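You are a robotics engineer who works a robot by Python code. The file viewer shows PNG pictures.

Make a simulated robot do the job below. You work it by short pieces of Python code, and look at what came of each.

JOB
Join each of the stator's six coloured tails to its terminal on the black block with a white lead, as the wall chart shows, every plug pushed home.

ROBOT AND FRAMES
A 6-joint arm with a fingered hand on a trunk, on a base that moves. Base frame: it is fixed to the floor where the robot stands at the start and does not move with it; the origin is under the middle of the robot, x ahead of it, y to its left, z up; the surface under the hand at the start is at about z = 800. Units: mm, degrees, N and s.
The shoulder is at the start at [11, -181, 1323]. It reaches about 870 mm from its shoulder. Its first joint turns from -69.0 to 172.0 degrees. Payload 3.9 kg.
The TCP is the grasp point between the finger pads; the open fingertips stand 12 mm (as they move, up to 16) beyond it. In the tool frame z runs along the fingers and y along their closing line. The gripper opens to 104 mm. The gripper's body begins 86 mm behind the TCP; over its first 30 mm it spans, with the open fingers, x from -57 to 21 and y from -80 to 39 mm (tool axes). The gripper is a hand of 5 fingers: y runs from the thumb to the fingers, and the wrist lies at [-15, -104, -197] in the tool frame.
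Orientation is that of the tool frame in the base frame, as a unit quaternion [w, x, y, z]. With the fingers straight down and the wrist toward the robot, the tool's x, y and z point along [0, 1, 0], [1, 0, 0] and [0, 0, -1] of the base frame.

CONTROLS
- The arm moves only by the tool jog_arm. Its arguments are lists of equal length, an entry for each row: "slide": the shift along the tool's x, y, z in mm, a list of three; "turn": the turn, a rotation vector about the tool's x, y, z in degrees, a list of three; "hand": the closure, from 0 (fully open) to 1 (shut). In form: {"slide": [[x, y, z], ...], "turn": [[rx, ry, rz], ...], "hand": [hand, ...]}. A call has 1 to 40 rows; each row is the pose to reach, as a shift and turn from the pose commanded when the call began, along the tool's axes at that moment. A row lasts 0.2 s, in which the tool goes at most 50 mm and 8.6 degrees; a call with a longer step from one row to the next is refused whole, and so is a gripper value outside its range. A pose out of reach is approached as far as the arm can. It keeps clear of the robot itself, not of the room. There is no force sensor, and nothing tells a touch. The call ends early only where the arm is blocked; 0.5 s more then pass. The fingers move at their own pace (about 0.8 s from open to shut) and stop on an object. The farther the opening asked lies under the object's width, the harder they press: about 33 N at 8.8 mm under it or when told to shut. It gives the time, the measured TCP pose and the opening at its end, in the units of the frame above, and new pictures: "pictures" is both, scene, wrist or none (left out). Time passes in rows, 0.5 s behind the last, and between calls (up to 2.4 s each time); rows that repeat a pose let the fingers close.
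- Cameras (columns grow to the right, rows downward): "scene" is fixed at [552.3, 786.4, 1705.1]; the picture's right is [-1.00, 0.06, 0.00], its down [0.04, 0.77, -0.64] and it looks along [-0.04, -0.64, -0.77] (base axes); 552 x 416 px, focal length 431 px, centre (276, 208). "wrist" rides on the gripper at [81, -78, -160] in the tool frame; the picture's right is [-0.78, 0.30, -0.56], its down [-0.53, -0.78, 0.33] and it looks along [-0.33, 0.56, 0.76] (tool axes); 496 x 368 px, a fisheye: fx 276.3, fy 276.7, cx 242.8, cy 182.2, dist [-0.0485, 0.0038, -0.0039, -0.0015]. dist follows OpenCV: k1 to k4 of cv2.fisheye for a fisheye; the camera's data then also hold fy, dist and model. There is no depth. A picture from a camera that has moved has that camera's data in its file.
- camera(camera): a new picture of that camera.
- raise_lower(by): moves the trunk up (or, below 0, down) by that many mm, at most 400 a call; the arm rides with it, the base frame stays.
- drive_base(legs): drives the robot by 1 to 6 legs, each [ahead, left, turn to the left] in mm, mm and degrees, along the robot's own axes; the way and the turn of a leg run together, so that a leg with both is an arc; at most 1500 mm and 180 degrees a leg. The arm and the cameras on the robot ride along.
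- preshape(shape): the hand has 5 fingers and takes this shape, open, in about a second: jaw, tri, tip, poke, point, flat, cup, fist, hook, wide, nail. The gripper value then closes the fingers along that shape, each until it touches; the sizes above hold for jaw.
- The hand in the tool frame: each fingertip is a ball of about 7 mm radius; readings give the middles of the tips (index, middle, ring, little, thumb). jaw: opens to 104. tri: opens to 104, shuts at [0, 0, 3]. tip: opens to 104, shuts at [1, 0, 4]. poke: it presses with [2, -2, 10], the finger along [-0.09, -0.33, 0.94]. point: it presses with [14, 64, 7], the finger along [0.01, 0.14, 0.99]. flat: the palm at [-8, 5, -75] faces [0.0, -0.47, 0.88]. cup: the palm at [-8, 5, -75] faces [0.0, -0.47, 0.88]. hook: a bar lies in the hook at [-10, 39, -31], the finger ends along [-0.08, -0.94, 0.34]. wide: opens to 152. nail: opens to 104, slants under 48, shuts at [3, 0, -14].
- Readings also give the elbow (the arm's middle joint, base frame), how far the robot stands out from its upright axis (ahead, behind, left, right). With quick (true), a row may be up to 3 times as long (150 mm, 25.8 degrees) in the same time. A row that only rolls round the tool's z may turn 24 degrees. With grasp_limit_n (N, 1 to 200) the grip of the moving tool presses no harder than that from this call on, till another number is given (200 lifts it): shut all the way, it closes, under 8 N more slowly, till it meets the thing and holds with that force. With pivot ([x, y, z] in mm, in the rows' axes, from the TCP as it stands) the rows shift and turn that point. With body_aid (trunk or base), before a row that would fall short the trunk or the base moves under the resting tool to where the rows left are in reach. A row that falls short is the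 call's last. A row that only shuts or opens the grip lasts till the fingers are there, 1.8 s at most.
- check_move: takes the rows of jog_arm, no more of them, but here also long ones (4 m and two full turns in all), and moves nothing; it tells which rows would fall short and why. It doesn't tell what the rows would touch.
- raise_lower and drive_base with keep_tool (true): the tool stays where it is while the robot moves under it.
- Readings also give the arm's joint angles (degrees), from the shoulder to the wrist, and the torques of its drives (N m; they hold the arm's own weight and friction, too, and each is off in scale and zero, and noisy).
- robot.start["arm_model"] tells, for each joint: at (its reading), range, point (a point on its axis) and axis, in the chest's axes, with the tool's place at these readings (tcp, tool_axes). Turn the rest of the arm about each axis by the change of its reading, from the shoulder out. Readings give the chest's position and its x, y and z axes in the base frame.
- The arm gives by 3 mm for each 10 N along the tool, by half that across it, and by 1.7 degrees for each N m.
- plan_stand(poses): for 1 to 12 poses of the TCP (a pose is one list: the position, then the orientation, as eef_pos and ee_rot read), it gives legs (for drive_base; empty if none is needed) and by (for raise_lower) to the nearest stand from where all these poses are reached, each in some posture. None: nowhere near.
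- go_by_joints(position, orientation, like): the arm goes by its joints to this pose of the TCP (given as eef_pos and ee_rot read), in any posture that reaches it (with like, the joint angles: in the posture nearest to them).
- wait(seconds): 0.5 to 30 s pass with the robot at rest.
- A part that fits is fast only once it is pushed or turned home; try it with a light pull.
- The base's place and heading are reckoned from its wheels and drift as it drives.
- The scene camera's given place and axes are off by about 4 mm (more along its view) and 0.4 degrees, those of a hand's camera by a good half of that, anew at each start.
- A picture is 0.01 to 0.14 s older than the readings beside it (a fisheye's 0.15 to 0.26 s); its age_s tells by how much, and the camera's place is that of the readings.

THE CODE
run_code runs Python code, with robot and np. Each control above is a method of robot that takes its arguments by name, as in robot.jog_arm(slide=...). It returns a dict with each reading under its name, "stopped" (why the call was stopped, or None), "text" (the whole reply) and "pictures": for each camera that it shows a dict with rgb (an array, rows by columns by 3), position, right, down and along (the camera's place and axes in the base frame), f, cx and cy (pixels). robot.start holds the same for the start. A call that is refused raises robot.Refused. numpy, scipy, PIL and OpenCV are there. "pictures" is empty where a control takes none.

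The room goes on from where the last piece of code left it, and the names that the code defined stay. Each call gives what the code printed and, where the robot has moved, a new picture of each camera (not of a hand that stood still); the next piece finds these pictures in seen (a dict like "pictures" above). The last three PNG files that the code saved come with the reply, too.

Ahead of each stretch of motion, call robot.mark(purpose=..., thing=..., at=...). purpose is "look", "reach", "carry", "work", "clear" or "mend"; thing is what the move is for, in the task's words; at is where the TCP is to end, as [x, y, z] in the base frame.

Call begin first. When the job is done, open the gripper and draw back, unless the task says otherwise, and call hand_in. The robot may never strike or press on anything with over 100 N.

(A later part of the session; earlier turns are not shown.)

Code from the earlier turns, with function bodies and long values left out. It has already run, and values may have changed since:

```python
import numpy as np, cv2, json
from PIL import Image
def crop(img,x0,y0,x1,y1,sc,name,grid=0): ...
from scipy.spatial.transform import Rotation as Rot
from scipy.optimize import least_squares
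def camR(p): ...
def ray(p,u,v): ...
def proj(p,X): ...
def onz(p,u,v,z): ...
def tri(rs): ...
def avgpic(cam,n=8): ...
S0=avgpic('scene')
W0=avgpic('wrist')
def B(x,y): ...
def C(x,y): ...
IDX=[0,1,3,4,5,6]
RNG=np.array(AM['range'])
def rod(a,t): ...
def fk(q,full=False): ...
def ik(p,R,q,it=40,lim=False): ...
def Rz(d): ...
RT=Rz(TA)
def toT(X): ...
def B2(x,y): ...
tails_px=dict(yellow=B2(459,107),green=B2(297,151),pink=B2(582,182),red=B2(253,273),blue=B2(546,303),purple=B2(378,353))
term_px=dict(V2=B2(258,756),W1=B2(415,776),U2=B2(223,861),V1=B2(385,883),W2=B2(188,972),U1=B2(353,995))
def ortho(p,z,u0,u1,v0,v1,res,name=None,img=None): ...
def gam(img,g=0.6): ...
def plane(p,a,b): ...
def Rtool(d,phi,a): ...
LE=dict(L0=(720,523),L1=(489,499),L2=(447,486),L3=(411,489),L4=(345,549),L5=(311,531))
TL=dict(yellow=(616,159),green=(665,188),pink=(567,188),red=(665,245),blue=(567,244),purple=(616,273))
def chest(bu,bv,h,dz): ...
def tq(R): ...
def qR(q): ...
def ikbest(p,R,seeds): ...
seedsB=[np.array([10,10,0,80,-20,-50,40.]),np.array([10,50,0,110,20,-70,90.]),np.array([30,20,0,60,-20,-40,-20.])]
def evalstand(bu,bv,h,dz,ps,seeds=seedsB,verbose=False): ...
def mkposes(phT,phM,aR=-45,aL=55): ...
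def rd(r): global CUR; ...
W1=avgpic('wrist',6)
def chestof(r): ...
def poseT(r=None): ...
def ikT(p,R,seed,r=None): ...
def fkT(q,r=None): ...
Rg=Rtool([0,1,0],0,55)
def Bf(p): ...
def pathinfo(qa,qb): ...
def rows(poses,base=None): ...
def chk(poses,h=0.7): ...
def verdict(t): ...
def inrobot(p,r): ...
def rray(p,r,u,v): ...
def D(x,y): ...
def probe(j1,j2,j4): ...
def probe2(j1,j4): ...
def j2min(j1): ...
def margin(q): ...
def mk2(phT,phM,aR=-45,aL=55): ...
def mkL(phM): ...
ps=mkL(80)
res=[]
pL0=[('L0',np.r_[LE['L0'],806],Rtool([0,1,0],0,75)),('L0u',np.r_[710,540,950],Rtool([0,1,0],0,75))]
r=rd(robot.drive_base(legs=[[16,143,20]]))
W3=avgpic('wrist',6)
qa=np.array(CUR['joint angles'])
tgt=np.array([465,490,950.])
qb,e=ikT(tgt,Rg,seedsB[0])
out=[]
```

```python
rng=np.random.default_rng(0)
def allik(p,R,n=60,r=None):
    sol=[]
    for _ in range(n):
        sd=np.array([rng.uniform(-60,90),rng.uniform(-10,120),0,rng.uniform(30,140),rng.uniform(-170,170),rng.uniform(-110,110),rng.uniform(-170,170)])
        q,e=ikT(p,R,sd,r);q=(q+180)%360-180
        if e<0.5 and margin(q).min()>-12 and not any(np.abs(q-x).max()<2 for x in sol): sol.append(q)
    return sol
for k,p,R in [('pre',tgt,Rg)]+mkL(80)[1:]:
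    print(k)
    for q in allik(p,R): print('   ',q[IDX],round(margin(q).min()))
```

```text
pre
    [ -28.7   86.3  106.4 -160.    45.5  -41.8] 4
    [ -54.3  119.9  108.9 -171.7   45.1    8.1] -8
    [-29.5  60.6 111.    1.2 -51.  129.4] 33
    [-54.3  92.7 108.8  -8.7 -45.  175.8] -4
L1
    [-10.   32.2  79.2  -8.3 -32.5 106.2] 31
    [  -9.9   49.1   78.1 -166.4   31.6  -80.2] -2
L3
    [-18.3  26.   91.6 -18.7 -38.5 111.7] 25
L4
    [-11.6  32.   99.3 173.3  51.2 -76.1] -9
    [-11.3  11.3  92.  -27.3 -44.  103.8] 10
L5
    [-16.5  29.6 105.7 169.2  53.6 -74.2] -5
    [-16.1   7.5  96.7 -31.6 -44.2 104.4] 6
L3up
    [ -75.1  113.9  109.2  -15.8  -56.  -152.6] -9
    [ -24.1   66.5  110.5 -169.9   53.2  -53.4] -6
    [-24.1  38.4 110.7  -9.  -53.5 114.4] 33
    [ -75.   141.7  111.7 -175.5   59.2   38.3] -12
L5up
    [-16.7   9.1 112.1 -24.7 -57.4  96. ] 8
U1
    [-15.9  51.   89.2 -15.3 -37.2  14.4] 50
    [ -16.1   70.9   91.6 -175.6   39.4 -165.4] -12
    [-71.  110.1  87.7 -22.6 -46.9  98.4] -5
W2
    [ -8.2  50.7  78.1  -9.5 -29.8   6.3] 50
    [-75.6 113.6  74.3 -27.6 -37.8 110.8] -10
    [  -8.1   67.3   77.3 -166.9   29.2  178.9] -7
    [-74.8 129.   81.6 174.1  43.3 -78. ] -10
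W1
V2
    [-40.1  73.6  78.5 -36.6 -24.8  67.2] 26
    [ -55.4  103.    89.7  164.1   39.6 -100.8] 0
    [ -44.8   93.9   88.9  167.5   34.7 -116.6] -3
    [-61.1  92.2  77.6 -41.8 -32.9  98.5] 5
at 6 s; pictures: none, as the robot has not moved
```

```python
def margin(q):
    m=np.minimum(q-RNG[:,0],RNG[:,1]-q)[IDX];m[1]=min(m[1],q[1]-j2min(q[0]),72-q[1]);m[2]=min(m[2],q[3]-25);return m
r=rd(robot.raise_lower(by=28));print(r['chest position'],r['trunk travel left (down, up)'])
qa=np.array(CUR['joint angles'])
tgt=np.array([460,510,950.]);qb,e=ikT(tgt,Rg,seedsB[0]);print(qb,e,margin(qb),pathinfo(qa,qb))
try:
    r=rd(robot.go_by_joints(position=Bf(tgt),orientation=tq(RT@Rg),like=[float(v) for v in qb]))
except robot.Refused as e: print('refused',e)
```

```text
t 6.7 T [ 186.8  557.1 1093.4] gap 103.9 q [  14.9   38.9  132.5 -143.5  102.2 -154.3] stop None
[-86.8, 247.5, 1349.2] [-453.0, 4.0]
[-18.3  45.    0.  105.9  -0.1 -53.1 112.3] 0.00011693696859109296 [ 47.7  27.   38.1 163.9  61.9  59.7] (np.float64(842.610546059714), np.float64(207.94792252928033), np.float64(949.9738079596495), np.float64(460.0442528777054), np.float64(649.3769714191997), np.float64(949.9738079596495))
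t 14.2 T [459.5 510.6 950.9] gap 103.9 q [-17.9  44.5 106.7  -0.5 -54.2 111.8] stop None
at 14 s; pictures: scene, wrist
```

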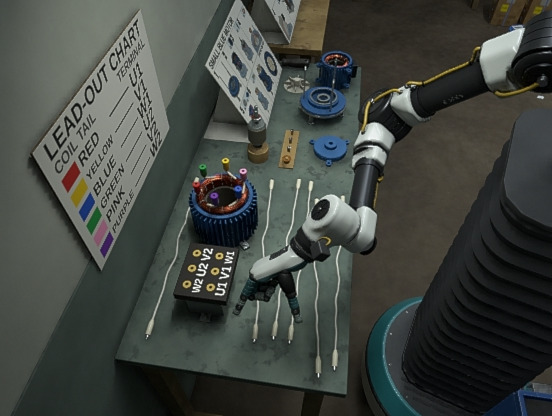

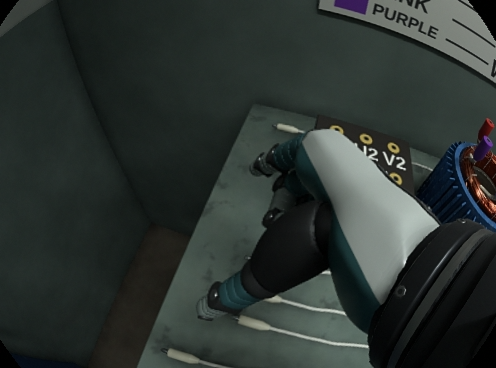

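```python
W4=avgpic('wrist',8);S4=avgpic('scene',6);R4_=CUR;CMD=[tgt.copy(),Rg.copy()]
print(CUR['fingertips'])
crop(gam(W4['rgb'],.7),230,90,496,230,5,'a.png',10)
crop(gam(W4['rgb'],.7),130,240,380,368,5,'b.png',10)
crop(gam(W3['rgb'],.6),190,240,400,368,6,'c.png',10)
```

```text
[[0.5, 57.8, 2.1], [-9.1, -4.0, -46.1], [-24.8, -6.6, -54.9], [-36.0, -8.4, -61.4], [0.3, -59.4, 2.1]]
at 14 s; pictures: a.png, b.png, c.png
```

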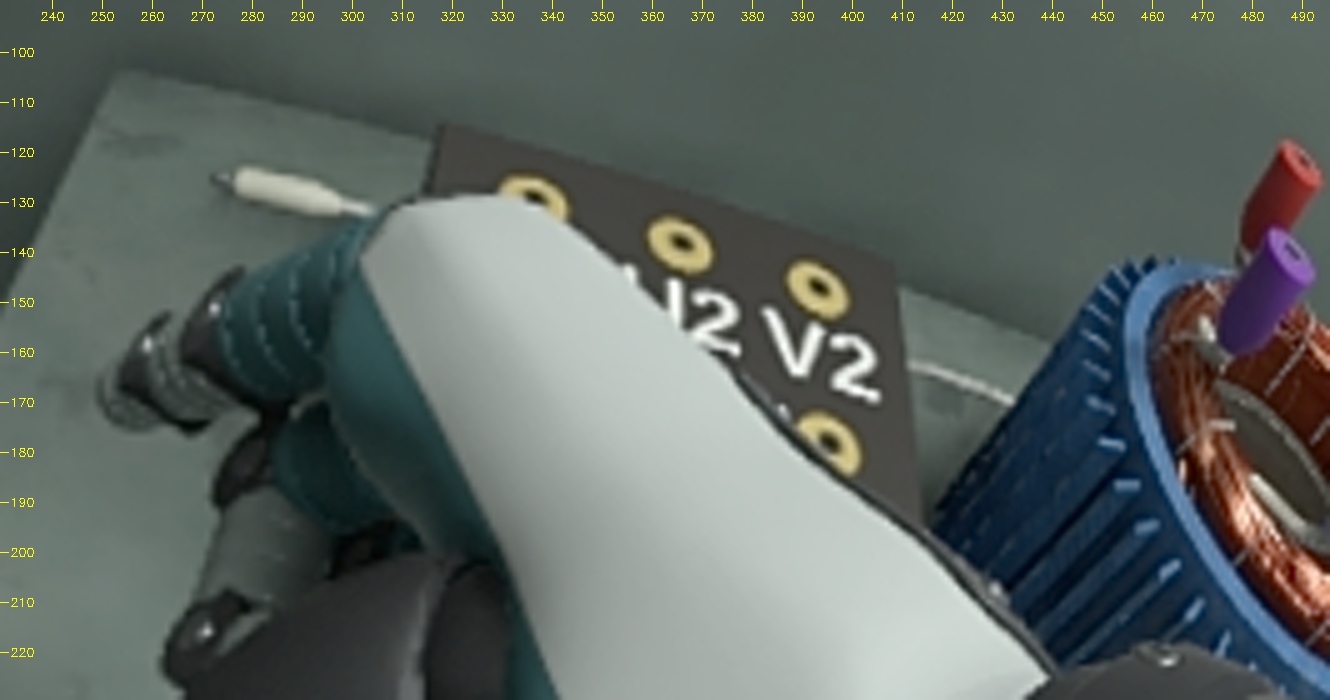

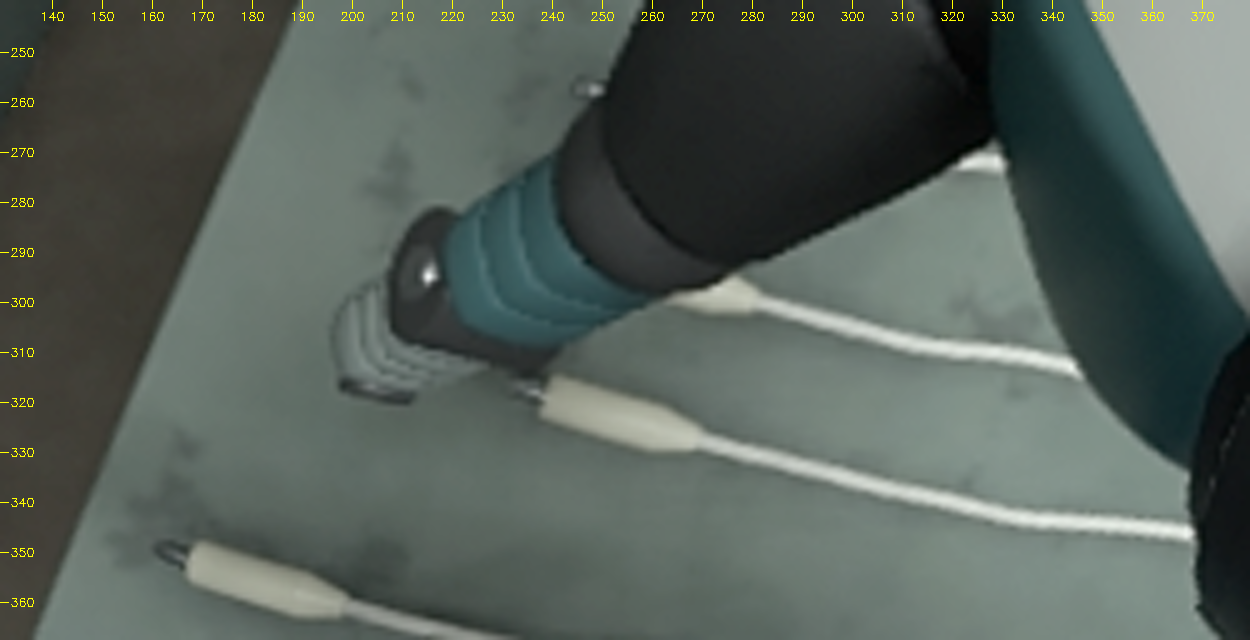

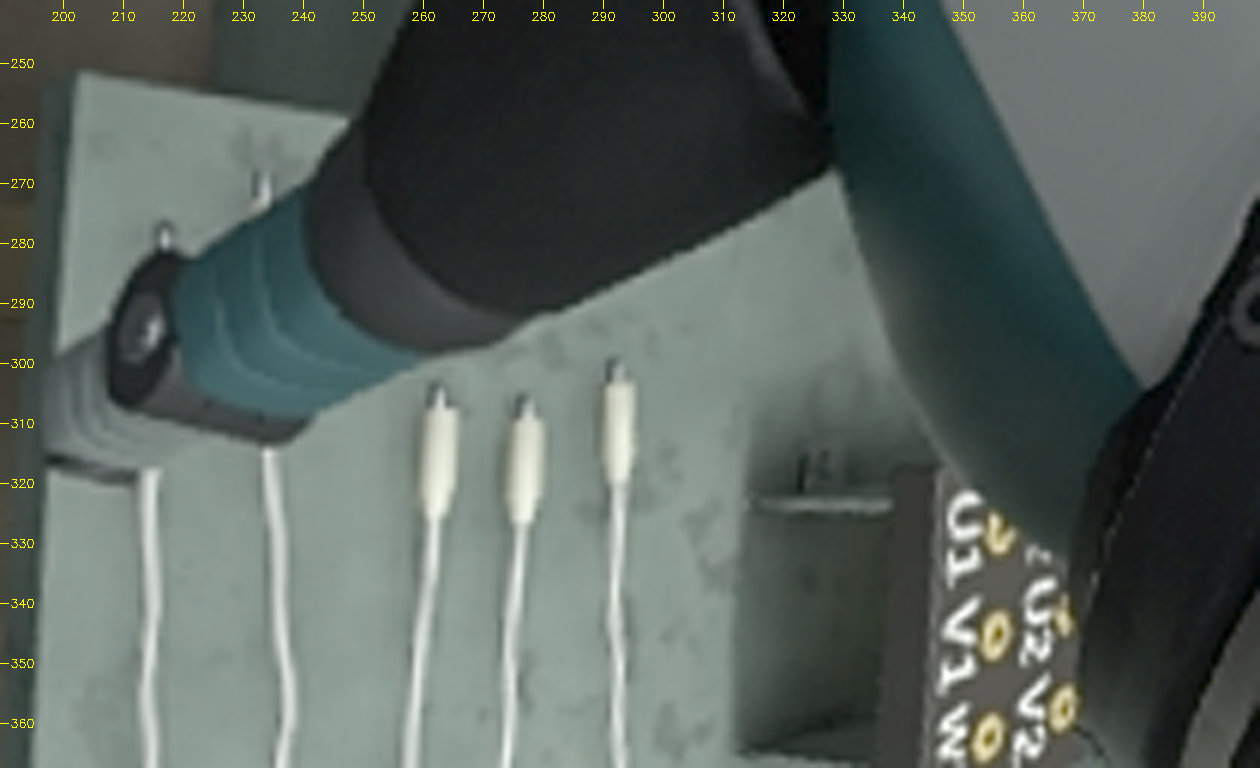

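```python
from scipy.spatial import ConvexHull
from scipy.ndimage import map_coordinates
def camT(p):
    c=dict(p);R=RT.T@camR(p);U,_,V=np.linalg.svd(R);R=U@V
    c['position']=toT(p['position']);c['right'],c['down'],c['along']=R.T;return c
def basis(d):
    d=d/np.linalg.norm(d);a=np.cross(d,[0,0,1.]) if abs(d[2])<.9 else np.cross(d,[1.,0,0]);a/=np.linalg.norm(a);return a,np.cross(d,a)
PL=dict(r=5.5,L1=27.,L2=37.,r2=3.2,pin=10.,rp=2.)
def circ(c,d,r,n=32):
    a,b=basis(d);t=np.linspace(0,2*np.pi,n,endpoint=False);return c+r*(np.cos(t)[:,None]*a+np.sin(t)[:,None]*b)
def plugpts(F,d,pl=None):
    pl=pl or PL;return np.vstack([circ(F,d,pl['r']),circ(F-d*pl['L1'],d,pl['r']),circ(F-d*pl['L2'],d,pl['r2'])])
def contour(uv,step=0.8):
    """hull of projected points -> samples as (i,j,t) and outward normals"""
    h=ConvexHull(uv).vertices;I=[];J=[];Tt=[];N=[]
    seg=uv[np.roll(h,-1)]-uv[h];L=np.linalg.norm(seg,axis=1);cs=np.r_[0,np.cumsum(L)]
    for x in np.arange(0,cs[-1],step):
        k=min(np.searchsorted(cs,x,'right')-1,len(h)-1);I.append(h[k]);J.append(h[(k+1)%len(h)]);Tt.append((x-cs[k])/L[k]);N.append([seg[k,1]/L[k],-seg[k,0]/L[k]])
    return np.array(I),np.array(J),np.array(Tt)[:,None],np.array(N)
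def edges(ch,P,N,R=2.5):
    ts=np.arange(-R-.5,R+.51,.25);Q=P[:,None,:]+ts[None,:,None]*N[:,None,:]
    v=map_coordinates(ch,[Q[...,1],Q[...,0]],order=3,mode='nearest')
    g=v[:,:-4]-v[:,4:];tt=ts[2:-2];k=g.argmax(1);ok=(k>0)&(k<len(tt)-1);k=np.clip(k,1,len(tt)-2);i=np.arange(len(P))
    a,b,c=g[i,k-1],g[i,k],g[i,k+1];off=tt[k]+.25*.5*(a-c)/np.where(np.abs(a-2*b+c)<1e-9,-1,a-2*b+c)
    ok&=(P[:,0]>1)&(P[:,0]<ch.shape[1]-2)&(P[:,1]>1)&(P[:,1]<ch.shape[0]-2)
    return off,np.where(ok,b,0)
def lum(c): return c['rgb'].astype(float)@[.4,.45,.15]
def fitshape(cams,fn,x0,prior=None,Rs=(3,2,1.5,1.2),chan=lum,keep=None,thr=8):
    x=np.array(x0,float);chs=[chan(c) for c in cams]
    for R in Rs:
        data=[]
        for c,ch in zip(cams,chs):
            X=fn(x);uv=proj(c,X);I,J,Tt,N=contour(uv);P=uv[I]*(1-Tt)+uv[J]*Tt
            off,g=edges(ch,P,N,R);w=np.clip(g/max(np.percentile(g,70),1e-3),0,1)*(g>thr)
            if keep: w=w*keep(c,P,X[I]*(1-Tt)+X[J]*Tt,x)
            data.append((c,I,J,Tt,N,P+off[:,None]*N,w))
        def res(y):
            X=fn(y);o=[]
            for c,I,J,Tt,N,E,w in data:
                uv=proj(c,X);o.append(w*((uv[I]*(1-Tt)+uv[J]*Tt-E)*N).sum(1))
            if prior: o.append(prior(y))
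            return np.concatenate(o)
        so=least_squares(res,x,loss='cauchy',f_scale=0.35*R/1.2,diff_step=None);x=so.x
    fitshape.data=data;fitshape.rms=np.sqrt(np.sum(so.fun**2)/max(sum((d[-1]**2).sum() for d in data),1));fitshape.n=[round(float(d[-1].sum())) for d in data]
    return x
def dirz(a): return np.array([np.cos(np.radians(a)),np.sin(np.radians(a)),0.])
def show(c,cen,half,name=None,polys=(),pts=(),g=.8,size=600):
    x0=int(round(cen[0]-half));y0=int(round(cen[1]-half));n=int(2*half);sc=size/n
    M=np.float32([[sc,0,(-x0+.5)*sc-.5],[0,sc,(-y0+.5)*sc-.5]])
    im=cv2.warpAffine(gam(c['rgb'],g),M,(size,size),flags=cv2.INTER_CUBIC)
    f=lambda uv:np.round(((np.asarray(uv)-[x0,y0]+.5)*sc-.5)*16).astype(np.int32)
    for X,col in polys:
        uv=proj(c,X);cv2.polylines(im,[f(uv[ConvexHull(uv).vertices]) if len(uv)>2 else f(uv)],True,col,1,cv2.LINE_AA,4)
    for X,col in pts:
        uv=proj(c,X) if len(X)==3 else X;cv2.circle(im,tuple(int(v) for v in f(uv)),32,col,-1,cv2.LINE_AA,4)
    gr=10 if half>18 else 5
    for x in range((x0//gr+1)*gr,x0+n,gr):
        X=int((x-x0+.5)*sc);cv2.line(im,(X,0),(X,6),(255,255,0),1)
        if half<60 or x%20==0: cv2.putText(im,str(x),(X-12,18),0,.35,(255,255,0),1)
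    for y in range((y0//gr+1)*gr,y0+n,gr):
        Y=int((y-y0+.5)*sc);cv2.line(im,(0,Y),(6,Y),(255,255,0),1)
        if half<60 or y%20==0: cv2.putText(im,str(y),(8,Y+4),0,.35,(255,255,0),1)
    if name: Image.fromarray(im).save(name)
    return im
def pinpts(F,d): return np.vstack([circ(F,d,PL['rp']),circ(F+d*(PL['pin']-1.2),d,PL['rp']),circ(F+d*PL['pin'],d,.8)])
def plugpolys(F,d,col=(255,0,0)): return [(plugpts(F,d),col),(pinpts(F,d),col)]
def sheet(ims,name,n=None):
    n=n or len(ims);ims=list(ims)+[np.zeros_like(ims[0])]*(-len(ims)%n)
    Image.fromarray(np.vstack([np.hstack(ims[i:i+n]) for i in range(0,len(ims),n)])).save(name)
c4=camT(W4);ims=[]
for px in ((130+548/5-.5,240+395/5-.5),(130+195/5-.5,240+562/5-.5),(230+237/5-.5,90+181/5-.5)):
    F=onz(c4,*px,805.)
    fn=lambda x:plugpts(np.r_[x[:2],805.],dirz(x[2]),dict(r=x[3],L1=x[4],L2=x[5],r2=x[6]))
    x=fitshape([c4],fn,[F[0],F[1],90,5.5,27,37,3.2]);print(x,fitshape.rms,fitshape.n)
    Fx=np.r_[x[:2],805.]
    ims.append(show(c4,proj(c4,Fx-14*dirz(x[2])),26,polys=[(fn(x),(255,0,0)),(pinpts(Fx,dirz(x[2])),(255,0,0))],size=500))
sheet(ims,'a.png')
```

```text
[417.7 498.   89.3   5.4  26.5  36.    2.7] 0.10195482056732212 [84]
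[350.  560.5  95.4   5.5  26.3  35.3   3. ] 0.1634310132321265 [84]
[732.6 529.   88.7   4.8  27.8  36.2   3.1] 0.23397742627425377 [56]
at 14 s; pictures: a.png
```

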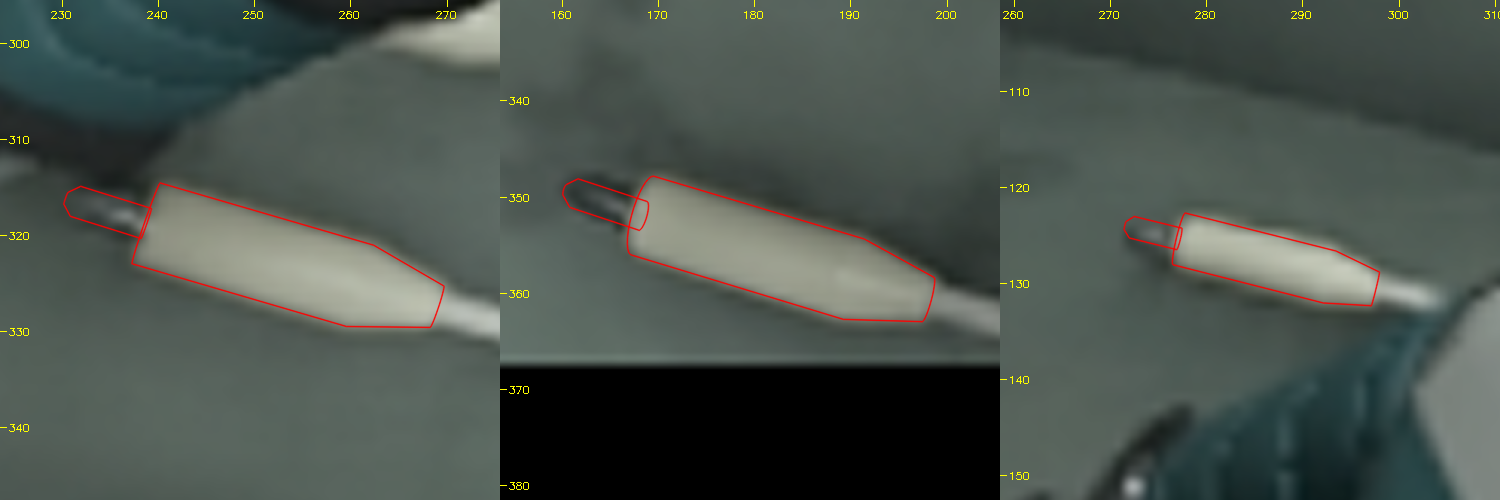

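```python
PL=dict(r=5.5,L1=26.5,L2=36.,r2=3.,pin=10.,rp=2.)
VW=dict(S=camT(S0),W0=camT(W0),W1=camT(W1),W3=camT(W3),W4=c4)
OBS=[]
def obsplug(vn,name,px,yaw):
    c=VW[vn];M=onz(c,*px,805.)
    fn=lambda x:plugpts(np.r_[x[:2],805.]+17*dirz(x[2]),dirz(x[2]))
    x=fitshape([c],fn,[M[0],M[1],yaw],Rs=(2,1.5,1.2,1.2));uv=proj(c,np.r_[x[:2],805.])
    print(vn,name,x,np.round(uv-px,1),round(fitshape.rms,2),fitshape.n);OBS.append((vn,name,uv,0.25))
def gold(c): a=c['rgb'].astype(float);return a[...,0]*.5+a[...,1]*.5-a[...,2]*.4
def obsring(vn,name,px,sig=.2):
    c=VW[vn];M=onz(c,*px,896.)
    x=fitshape([c],lambda x:circ(np.r_[x[:2],896.],np.array([0,0,1.]),x[2]),[M[0],M[1],9.5],Rs=(2,1.5,1.2),chan=gold,prior=lambda x:[(x[2]-9.5)*.5]);uv=proj(c,np.r_[x[:2],896.])
    print(vn,name,x,np.round(uv-px,1),round(fitshape.rms,2),fitshape.n);OBS.append((vn,name,uv,sig))
for n,a,y in [('L1',B(625,960),90),('L2',B(723,945),90),('L3',B(803,962),90),('L4',B(941,1120),95),('L5',B(1025,1090),90),('L0',B(100,937),90),('R1',B(708,222),-86),('R2',B(843,218),-90),('R3',B(903,230),-90),('R4',B(934,318),-85),('R5',B(1063,305),-90)]: obsplug('S',n,a,y)
for n,a,y in [('R1',C(432,573),-86),('R2',C(328,712),-90),('R3',C(261,767),-90),('R4',C(124,692),-85),('R5',C(38,853),-90)]: obsplug('W0',n,a,y)
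E=lambda x,y:(x/2.6-.5,y/2.6-.5)
for n,a,y in [('L5',E(222,406),90),('L4',E(271,379),95),('L3',E(375,464),90),('L2',E(428,466),90),('L1',E(482,446),92)]: obsplug('W1',n,a,y)
G=lambda x,y:(190+x/6-.5,240+y/6-.5)
for n,a,y in [('L3',G(440,458),90),('L2',G(527,466),90),('L1',G(620,428),92)]: obsplug('W3',n,a,y)
for n,a,y in [('L3',(253.5,322.5),90),('L4',(182.5,355.7),95),('L0',(287,127.3),90)]: obsplug('W4',n,a,y)
for k,v in term_px.items(): obsring('S',k,v)
H_=lambda x,y:(230+x/5-.5,90+y/5-.5)
for k,v in dict(U2=H_(680,243),V2=H_(818,289),W1=H_(828,445)).items(): obsring('W4',k,v)
for k,v in dict(V1=G(995,635),W1=G(987,738),V2=G(1063,707)).items(): obsring('W3',k,v,.3)
sheet([show(VW['W0'],(117,12),25,size=500),show(VW['W1'],(343,318),32,size=500),show(VW['W4'],(478,132),20,size=500),show(VW['S'],(219,180),30,size=500),show(VW['W4'],(253,104),15,size=500,g=.5),show(VW['W1'],(70,124),15,size=500,g=.5)],'a.png',3)
```

```text
S L1 [485.2 501.2  94. ] [0.1 0.5] 0.24 [39]
S L2 [443.8 488.4  90. ] [0.1 0.7] 0.22 [37]
S L3 [408.  492.1  90.8] [0.1 1.2] 0.29 [37]
S L4 [342.  552.8  95.9] [0.2 1.5] 0.17 [43]
S L5 [308.4 530.6  88.3] [ 0.3 -0.5] 0.39 [43]
S L0 [716.5 525.4  91.7] [-0.2  0.8] 0.18 [41]
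S R1 [517.5  63.2 -86. ] [-0.1  0.8] 0.3 [30]
S R2 [442.3  49.1 -90.8] [-0.2  0.8] 0.24 [31]
S R3 [406.9  52.3 -89.7] [0.1 0.6] 0.23 [30]
S R4 [383.6 115.7 -84.7] [0.2 0.9] 0.22 [32]
S R5 [314.8  94.7 -90.5] [0.  0.5] 0.27 [31]
W0 R1 [523.7  54.2 -86.1] [-0.2 -0.3] 0.39 [55]
W0 R2 [447.5  40.8 -90.4] [-0.5 -0.1] 0.31 [61]
W0 R3 [411.9  45.6 -90.4] [-0.7 -0.7] 0.27 [63]
W0 R4 [388.7 107.5 -84.6] [0.3 0.2] 0.11 [51]
W0 R5 [319.   86.3 -89.4] [1.1 0.5] 0.1 [55]
W1 L5 [312.9 527.8  90.7] [0.3 1.4] 0.35 [58]
W1 L4 [346.9 547.1  95.5] [0.1 0.5] 0.31 [55]
W1 L3 [412.5 484.8  88.3] [0.5 0.8] 0.35 [59]
W1 L2 [448.5 481.1  91.4] [0.2 1. ] 0.39 [54]
W1 L1 [490.6 494.5  91.3] [-0.   0.3] 0.38 [51]
W3 L3 [411.9 484.3  89.9] [-0.2  0.1] 0.39 [44]
W3 L2 [449.4 480.3  84.5] [0.3 0.3] 0.5 [47]
W3 L1 [490.9 492.3  90.3] [0.2 0.3] 0.57 [44]
W4 L3 [417.5 481.2  89.3] [-0.7  0.4] 0.15 [85]
W4 L4 [351.6 543.7  95.4] [-0.2  0.6] 0.2 [85]
W4 L0 [732.4 512.   87.3] [-0.2  0.4] 0.4 [55]
S V2 [637.1 375.2   9. ] [0.1 0.2] 0.1 [28]
S W1 [585.4 375.3   8.9] [0.2 0.2] 0.14 [27]
S U2 [637.2 415.2   9.1] [0.2 0.3] 0.1 [29]
S V1 [585.6 415.3   9.1] [0.1 0.2] 0.1 [30]
S W2 [637.2 455.    8.9] [0.2 0.4] 0.1 [30]
S U1 [585.5 455.    9. ] [0.3 0.3] 0.12 [30]
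W4 U2 [651.9 401.4   8.9] [0.2 0.4] 0.13 [40]
W4 V2 [651.3 360.5   9.1] [0.  0.1] 0.1 [40]
W4 W1 [598.1 361.2   8.9] [0.1 0.1] 0.23 [30]
W3 V1 [592.4 405.3   9. ] [0.2 0.1] 0.12 [23]
W3 W1 [591.7 364.9   9.2] [0.3 0.1] 0.14 [21]
W3 V2 [644.1 364.2   9.1] [0.1 0.3] 0.13 [21]
at 14 s; pictures: a.png
```

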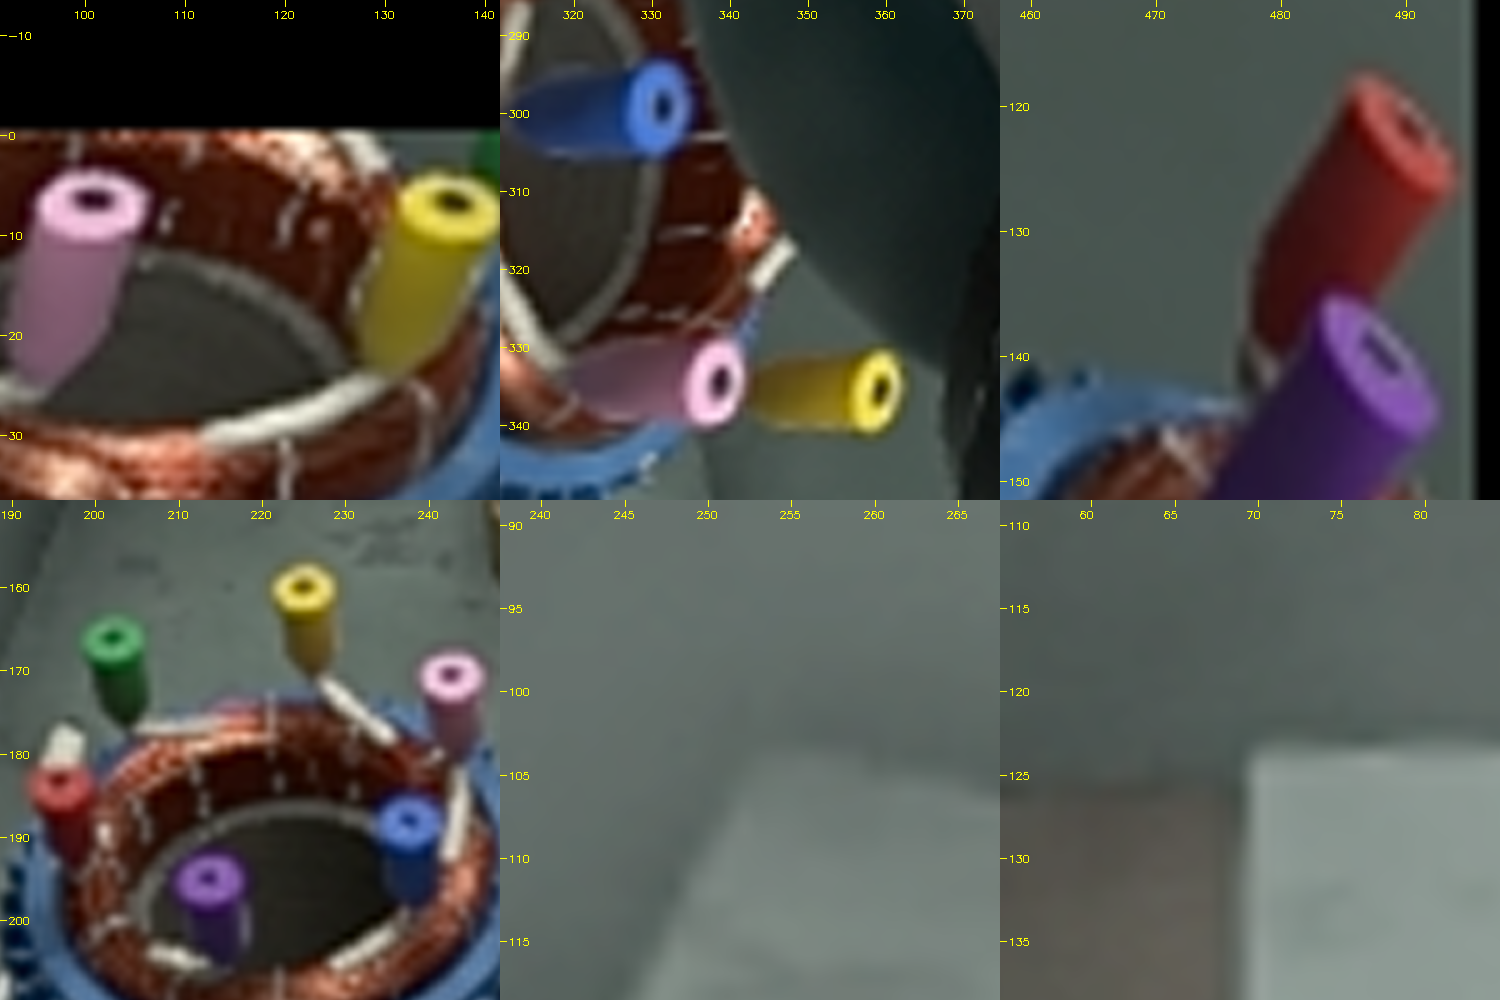

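```python
def darkc(c,px,rad=2.2):
    ch=c['rgb'].astype(float).max(2);px=np.array(px,float)
    for _ in range(6):
        g=np.arange(-rad,rad+.01,.25);X,Y=np.meshgrid(g,g);m=X**2+Y**2<=rad**2
        v=map_coordinates(ch,[px[1]+Y[m],px[0]+X[m]],order=3,mode='nearest');w=np.clip((v.min()+np.percentile(v,85))/2-v,0,None)
        px=px+np.array([(w*X[m]).sum(),(w*Y[m]).sum()])/w.sum()
    return px
for k,v in tails_px.items():
    uv=darkc(VW['S'],v,1.6);OBS.append(('S',k,uv,.2));print(k,np.round(uv-v,2))
for vn,k,v,rad in [('W0','pink',(100.9,6.5),2.5),('W0','yellow',(137,6.6),2.5),('W1','blue',(331.3,299),2),('W1','pink',(338.8,334.4),1.8),('W1','yellow',(359.3,335.3),1.6)]:
    uv=darkc(VW[vn],v,rad);OBS.append((vn,k,uv,.25));print(k,np.round(uv-v,2))
OBS+= [('W4','red',np.array([490.2,121.8]),.5),('W4','purple',np.array([488.1,139.8]),.5)]
STAND=dict(W0=0,W1=1,W3=2,W4=2)
TNAMES=['U1','V1','W1','W2','U2','V2'];HEX=dict(purple=90,red=30,green=-30,yellow=-90,pink=-150,blue=150)
def correct(c,dt,dr,world=None):
    R=camR(c);p=c['position']+R@dt;R=R@Rot.from_rotvec(np.radians(dr)).as_matrix()
    if world is not None:
        t,rv,cen=world;Q=Rot.from_rotvec(np.radians(rv)).as_matrix();p=cen+Q@(p-cen)+t;R=Q@R
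    o=dict(c);o['position']=p;o['right'],o['down'],o['along']=R.T;return o
def BA(ref,verbose=True):
    global CAL
    vns=[v for v in VW if v[0]=='W' and any(o[0]==v for o in OBS)];stands=sorted({STAND[v] for v in vns}-{ref})
    free=sorted({o[1] for o in OBS if o[1] not in HEX and o[1] not in TNAMES})
    P={};x0=[]
    def add(k,v): P[k]=slice(len(x0),len(x0)+len(v));x0.extend(v)
    add('sc',[0]*6);add('mt',[0]*6);add('zp',[805.]);add('blk',[615,410,896,0,40,52]);add('hex',[615,216,982,0,57])
    for k in HEX: add('d'+k,[0,0,0])
    for st in stands: add(('st',st),[0,0,0])
    for v in vns: add(v,[0]*6)
    for k in free:
        o=[o for o in OBS if o[1]==k][0];add(k,list(onz(VW[o[0]],*o[2],805.)[:2]))
    def build(x):
        cams={'S':correct(VW['S'],x[P['sc']][:3],x[P['sc']][3:])}
        for v in vns:
            c=correct(VW[v],x[P['mt']][:3],x[P['mt']][3:]);e=x[P[v]];c=correct(c,np.zeros(3),np.zeros(3),(e[:3],e[3:],c['position']+150*c['along']))
            if STAND[v]!=ref: e=x[P[('st',STAND[v])]];c=correct(c,np.zeros(3),np.zeros(3),(np.r_[e[:2],0],[0,0,e[2]],np.array([-50,200,0.])))
            cams[v]=c
        pts={k:np.r_[x[P[k]],x[P['zp']]] for k in free}
        b=x[P['blk']]
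        for i,k in enumerate(TNAMES): pts[k]=b[:3]+Rz(b[3])@[(i//3-.5)*b[5],(1-i%3)*b[4],0]
        h=x[P['hex']]
        for k,a in HEX.items(): pts[k]=h[:3]+h[4]*dirz(a+h[3])+x[P['d'+k]]
        return cams,pts
    def res(x,split=False):
        cams,pts=build(x);o=[(proj(cams[v],pts[k])-uv)/sg for v,k,uv,sg in OBS]
        if split: return o
        o+=[x[P['sc']]/[8,8,8,.7,.7,.7],x[P['mt']]/[2,2,2.5,.25,.25,.25]]
        o+=[x[P[v]]/[.4,.4,.4,.12,.12,.12] for v in vns]+[x[P[('st',st)]]/[4,4,.5] for st in stands]+[x[P['d'+k]]/[.3,.3,.2] for k in HEX]
        return np.concatenate(o)
    so=least_squares(res,np.array(x0,float),loss='soft_l1',f_scale=1.5);x=so.x;cams,pts=build(x)
    sd=np.sqrt(np.diag(np.linalg.inv(so.jac.T@so.jac)))
    CAL=dict(sc=x[P['sc']],mt=x[P['mt']],pts=pts,zp=x[P['zp']][0],cams=cams)
    if verbose:
        with np.printoptions(precision=2):
            for k in ['sc','mt','zp','blk','hex']+[('st',st) for st in stands]+vns[-4:]: print(k,x[P[k]],'+-',sd[P[k]])
            rr=res(x,True);print('big',[(o[0],o[1],np.round(e,1)) for o,e in zip(OBS,rr) if np.abs(e).max()>2.5],'rms',np.sqrt(np.mean(np.square(rr))))
    return CAL
BA(2)
for k,v in CAL['pts'].items(): print(k,v)
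```

```text
yellow [-0.2  0.1]
green [ 0.1 -0.1]
pink [-0.1 -0.1]
red [-0.1 -0.4]
blue [0.1 0.1]
purple [ 0.  -0.1]
pink [-0. -0.]
yellow [-0.1  0.1]
blue [0.1 0.3]
pink [-0.1 -0. ]
yellow [-0.   0.2]
sc [-5.3  -7.59  3.1   0.23  0.21  0.6 ] +- [4.46 4.18 3.16 0.23 0.26 0.2 ]
mt [ 0.71  2.9  -0.18 -0.18  0.04  0.01] +- [1.03 1.48 2.38 0.13 0.15 0.15]
zp [805.23] +- [2.79]
blk [617.12 401.5  898.32  -0.68  40.07  51.92] +- [2.22 1.32 2.62 0.28 0.26 0.37]
hex [616.2  202.21 984.48  -0.86  56.72] +- [2.26 1.78 2.45 0.3  0.34]
('st', 0) [ 0.23  0.03 -0.41] +- [2.35 3.   0.25]
('st', 1) [ 0.42 -0.27 -0.13] +- [1.39 2.13 0.18]
W0 [ 0.    0.    0.03  0.02  0.01 -0.02] +- [0.4  0.4  0.39 0.11 0.12 0.12]
W1 [ 0.   -0.    0.07  0.04 -0.04 -0.  ] +- [0.4  0.4  0.38 0.11 0.12 0.12]
W3 [ 0.02 -0.03  0.01 -0.06 -0.01  0.09] +- [0.4  0.4  0.39 0.12 0.11 0.12]
W4 [-0.04  0.04 -0.12  0.01  0.06 -0.05] +- [0.4  0.4  0.4  0.11 0.12 0.11]
big [('S', 'L5', array([-0.2,  3. ]))] rms 0.510842159545743
L0 [725.3 509.6 805.2]
L1 [492.  488.3 805.2]
L2 [450.2 475.8 805.2]
L3 [413.9 479.6 805.2]
L4 [348.6 541.7 805.2]
L5 [314.8 521.7 805.2]
R1 [520.1  46.4 805.2]
R2 [444.1  33.7 805.2]
R3 [408.7  38.7 805.2]
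R4 [386.  101.  805.2]
R5 [316.3  80.6 805.2]
U1 [591.6 441.9 898.3]
V1 [591.2 401.8 898.3]
W1 [590.7 361.7 898.3]
W2 [643.6 441.3 898.3]
U2 [643.1 401.2 898.3]
V2 [642.6 361.1 898.3]
purple [617.  259.  984.5]
red [665.8 229.7 984.5]
green [664.9 173.1 984.5]
yellow [615.4 145.5 984.5]
pink [566.7 174.6 984.5]
blue [567.4 231.3 984.5]
at 14 s; pictures: none, as the robot has not moved
```

```python
SC=CAL['cams']['S']
print([onz(SC,*B2(*c),898.) for c in ((218,684),(553,722),(465,1100),(95,1042))])
print([onz(SC,*c,800.) for c in ((116,358),(347,395),(361,68),(197,148))])
PP=np.array([0.7,-0.3,3.2])   # pinch point in the tool frame
def handspheres(g=11.):
    y=g/2+7;L=[]
    def cap(a,b,ra,rb,n=4):
        for t in np.linspace(0,1,n): L.append(np.r_[np.array(a)*(1-t)+np.array(b)*t,ra*(1-t)+rb*t])
    cap((1,y,3),(3,y+9,-14),7,8.5,3);cap((3,y+9,-14),(7,max(y+12,31),-38),8.5,9.5);cap((7,max(y+12,31),-38),(11,28,-84),9.5,12,5)
    cap((1,-y,3),(3,-y-6,-17),7,10,3);cap((3,-y-6,-17),(5,-y-14,-45),10,12);cap((5,-y-14,-45),(6,-45,-85),13,18)
    for m,p,d,t in (((-8,29,-85),(-9,28,-36),(-9,4,-23),(-9,-4,-46)),((-28,28,-88),(-26,24,-42),(-25,0,-31),(-25,-7,-55)),((-46,22,-95),(-42,18,-52),(-38,-3,-42),(-36,-8,-61))):
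        cap(m,p,11,9.5,5);cap(p,d,9.5,8.5,3);cap(d,t,8.5,7,3)
    for x in (5,-10,-26,-41): cap((x,20,-95),(x*.8-3,-50,-125),17,22,5)
    cap((-15,-62,-140),(-15,-125,-225),42,48,4);cap((25,-80,-160),(86,-86,-171),8,8,4);cap((85,-85,-170),(85,-85,-170),22,22,1)
    return np.array(L)
PLUGGED={}
def clear(p,R,g=11.,q=None):
    H=handspheres(g);X=p+H[:,:3]@R.T;r=H[:,3]
    if q is not None:
        pts=fkT(q)[2];w=pts[2]+(pts[3]-pts[2])/np.linalg.norm(pts[3]-pts[2])*0
        ax=fk(q,True);cp,cR=chestof(CUR);j5=toT(cR@ax[3][3]);fe=pts[3]+j5*206
        ex=[(pts[2],75)]+[(pts[3]+j5*t,42) for t in (0,50,100,150)]+[(fe,55),(pts[4],50)]
        X=np.vstack([X,[e[0] for e in ex]]);r=np.r_[r,[e[1] for e in ex]]
    def cyl(c,rad,top): return (np.hypot(np.maximum(np.linalg.norm(X[:,:2]-c[:2],axis=1)-rad,0),np.maximum(X[:,2]-top,0))-r)
    def box(lo,hi): return np.linalg.norm(np.maximum(np.maximum(np.array(lo)-X,X-np.array(hi)),0),axis=1)-r
    P=CAL['pts'];cen=(P['purple']+P['yellow'])/2
    o=dict(table=box((283,-590,0),(775,592,800)),block=box((555,336,0),(666,468,898.5)),stator=np.minimum(cyl(cen,79,942),cyl(cen,64,957)),wall=774-X[:,0]-r,rotor=cyl(np.array([585,-75.]),32,965),easel=box((570,-420,0),(775,-120,1060)))
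    for k in HEX: o['t_'+k]=cyl(P[k],7.5,P[k][2])
    for k in PLUGGED: o['p_'+k]=cyl(P[k],5.5,P[k][2]+38)
    return {k:(float(v.min()),int(v.argmin())) for k,v in o.items()}
def tcpfor(pinch,R): return np.asarray(pinch,float)-R@PP
def plan(wps,v=38.,w=7.5,smooth=12.,acc=2.0,vend=None):
    """wps: list of (p,R,hand); returns rows along a rounded path from CMD"""
    W=[(CMD[0],CMD[1],HAND)]+list(wps);P=[];Q=[];Hs=[]
    for (p0,R0,h0),(p1,R1,h1) in zip(W[:-1],W[1:]):
        rv=Rot.from_matrix(R0.T@R1).as_rotvec();n=max(int(max(np.linalg.norm(p1-p0),np.degrees(np.linalg.norm(rv))*v/w)),2)
        for t in np.arange(n)/n: P.append(p0+(p1-p0)*t);Q.append(Rot.from_matrix(R0@Rot.from_rotvec(rv*t).as_matrix()).as_quat());Hs.append(h0+(h1-h0)*t)
    P.append(W[-1][0]);Q.append(Rot.from_matrix(W[-1][1]).as_quat());Hs.append(W[-1][2])
    Q=np.array(Q)
    for i in range(1,len(Q)):
        if Q[i]@Q[i-1]<0:Q[i]*=-1
    A=np.c_[np.array(P),Q,Hs]
    if len(W)>2 and smooth:
        from scipy.ndimage import gaussian_filter1d
        m=min(int(4*smooth),len(A)-1);Ap=np.vstack([2*A[0]-A[m:0:-1],A,2*A[-1]-A[-2:-m-2:-1]]);A2=gaussian_filter1d(Ap,smooth,axis=0,mode='nearest')[m:m+len(A)];A2[0]=A[0];A2[-1]=A[-1];A=A2
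    N=len(A)-1;n=int(np.ceil(N/v+acc-1e-6));n=max(n,2)
    sp=np.minimum(1,np.minimum((np.arange(n)+.7)/acc,(n-np.arange(n)-.5)/acc));ss=np.cumsum(sp)/sp.sum()*N
    out=[]
    for x in ss:
        i=min(int(x),N-1);a=A[i]+(A[i+1]-A[i])*(x-i);out.append((a[:3],Rot.from_quat(a[3:7]).as_matrix(),float(np.clip(a[7],0,1))))
    return out
def audit(rws,ignore=(),q=None):
    q=np.array(CUR['joint angles'] if q is None else q,float);worst={};mm=[]
    for i,(p,R,h) in enumerate(rws):
        q,e=ikT(p,R,q);mm.append(margin(q) if e<1 else np.full(6,-99.))
        for k,v in clear(p,R,max(104*(1-h),11),q).items():
            if k not in worst or v[0]<worst[k][0]: worst[k]=(round(v[0],1),'row%d'%i,'s%d'%v[1])
    print(len(rws),'rows; joint margins',np.min(mm,0),'end q',q[IDX],'| near:',{k:v for k,v in sorted(worst.items(),key=lambda kv:kv[1][0]) if v[0]<25 and k not in ignore})
    return q
def run(rws,hold=0,**kw):
    global CMD,HAND
    rws=list(rws)+[rws[-1]]*hold
    while rws:
        part,rws=rws[:40],rws[40:]
        sl,tu=rows([(p,R) for p,R,h in part])
        r=robot.jog_arm(slide=sl,turn=tu,hand=[h for p,R,h in part],**kw)
        CMD=[part[-1][0].copy(),part[-1][1].copy()];HAND=part[-1][2];rd(r);p,R=poseT()
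        print('   meas-cmd',p-CMD[0],'rot',np.round(np.degrees(Rot.from_matrix(R@CMD[1].T).as_rotvec()),2),'tips',r['fingertips'][0],r['fingertips'][4],'tau',np.array(r['joint torques'])[IDX])
        if r['stopped'] or 'short' in r['text']: print(r['text']);break
    return r
def precheck(rws):
    t=chk([(p,R) for p,R,h in rws[:40]])['text'].split('\nfingertips')[0];print('check:',t[:300]);return t.startswith('every')
HAND=0.
F=CAL['pts']['L1']+17*dirz(91.5);Rg=Rtool(dirz(91.5),1.5,55);pin=np.r_[(F-20*dirz(91.5))[:2],807.5]
rw=plan([(tcpfor(pin+[0,0,70],Rg),Rg,.72),(tcpfor(pin+[0,0,22],Rg),Rg,.74)]);audit(rw);precheck(rw)
print(clear(tcpfor(pin,Rg),Rg,27))
```

```text
[array([663.2, 334.5, 898. ]), array([551.4, 334.6, 898. ]), array([551.3, 471. , 898. ]), array([665.4, 467.2, 898. ])]
[array([775.1, 583.2, 800. ]), array([286.1, 592.2, 800. ]), array([ 271.9, -594. ,  800. ]), array([770.7, -81.2, 800. ])]
6 rows; joint margins [ 47.6  27.8  40.1 157.3  64.   60.3] end q [-12.7  34.4  79.4  -6.7 -29.8 106.5] | near: {'block': (19.4, 'row3', 's6'), 'table': (22.8, 'row5', 's0')}
check: every row is in reach
{'table': (0.8359033397631492, 0), 'block': (20.11374834139076, 6), 'stator': (122.13172686808525, 71), 'wall': (239.11374834139076, 6), 'rotor': (385.8159219298127, 79), 'easel': (451.5718071538649, 79), 't_purple': (145.97112561936953, 71), 't_red': (199.63576912437895, 71), 't_green': (243.71113547731647, 71), 't_yellow': (244.82302500238757, 71), 't_pink': (197.821596404616, 78), 't_blue': (147.82295437665465, 71)}
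at 14 s; pictures: scene, wrist
```

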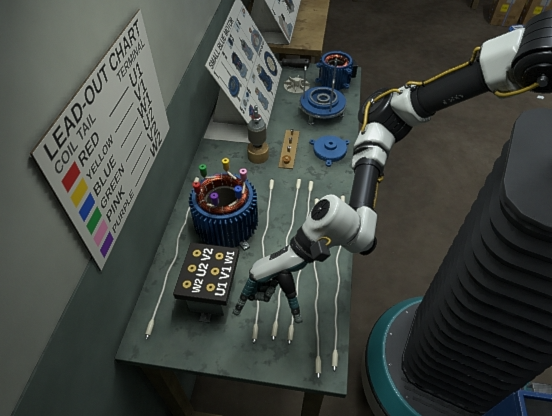

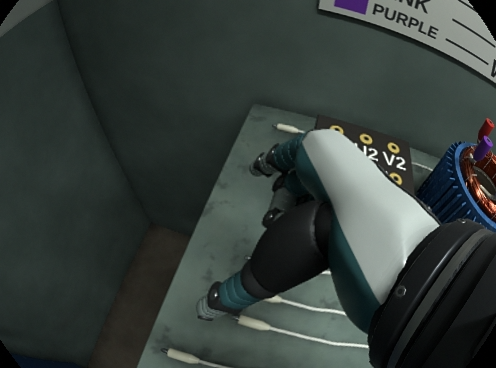

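```python
def wcam(n=6,raw=False):
    c=camT(avgpic('wrist',n))
    return (c if raw else correct(c,CAL['mt'][:3],CAL['mt'][3:]))
def scam(n=6): return correct(camT(avgpic('scene',n)),CAL['sc'][:3],CAL['sc'][3:])
def ball(c,r=7.):
    return np.vstack([circ(c,np.array(d,float),r,16) for d in ((1,0,0),(0,1,0),(0,0,1),(1,1,0),(1,0,1),(0,1,1),(1,-1,0),(1,0,-1),(0,1,-1))])
def tipsT():
    p,R=poseT();f=np.array(CUR['fingertips']);return p+f[0]@R.T,p+f[4]@R.T
def tippolys(): return [(ball(t),(0,255,255)) for t in tipsT()]
run(rw)
VW['W5']=wcam(raw=True);STAND['W5']=2;c=correct(VW['W5'],CAL['mt'][:3],CAL['mt'][3:]);cs=scam()
sheet([show(c,(236,238),60,polys=plugpolys(F,dirz(91.5))+tippolys(),size=700),show(cs,proj(cs,pin),40,polys=plugpolys(F,dirz(91.5))+tippolys(),size=700)],'a.png')
crop(gam(c['rgb'],.8),0,0,496,368,2.6,'b.png',20)
```

```text
t 15.9 T [492.8 482.7 831.4] gap 27.1 q [-13.   34.4  80.3  -7.2 -30.5 107.2] stop None
   meas-cmd [ 0.3 -0.2 -0.3] rot [ 0.   0.2 -0.2] tips [2.1, 7.6, 0.1] [1.0, -12.6, -0.1] tau [ 4.6 11.3  6.5 -1.   0.1 -0. ]
at 16 s; pictures: scene, wrist, a.png, b.png
```

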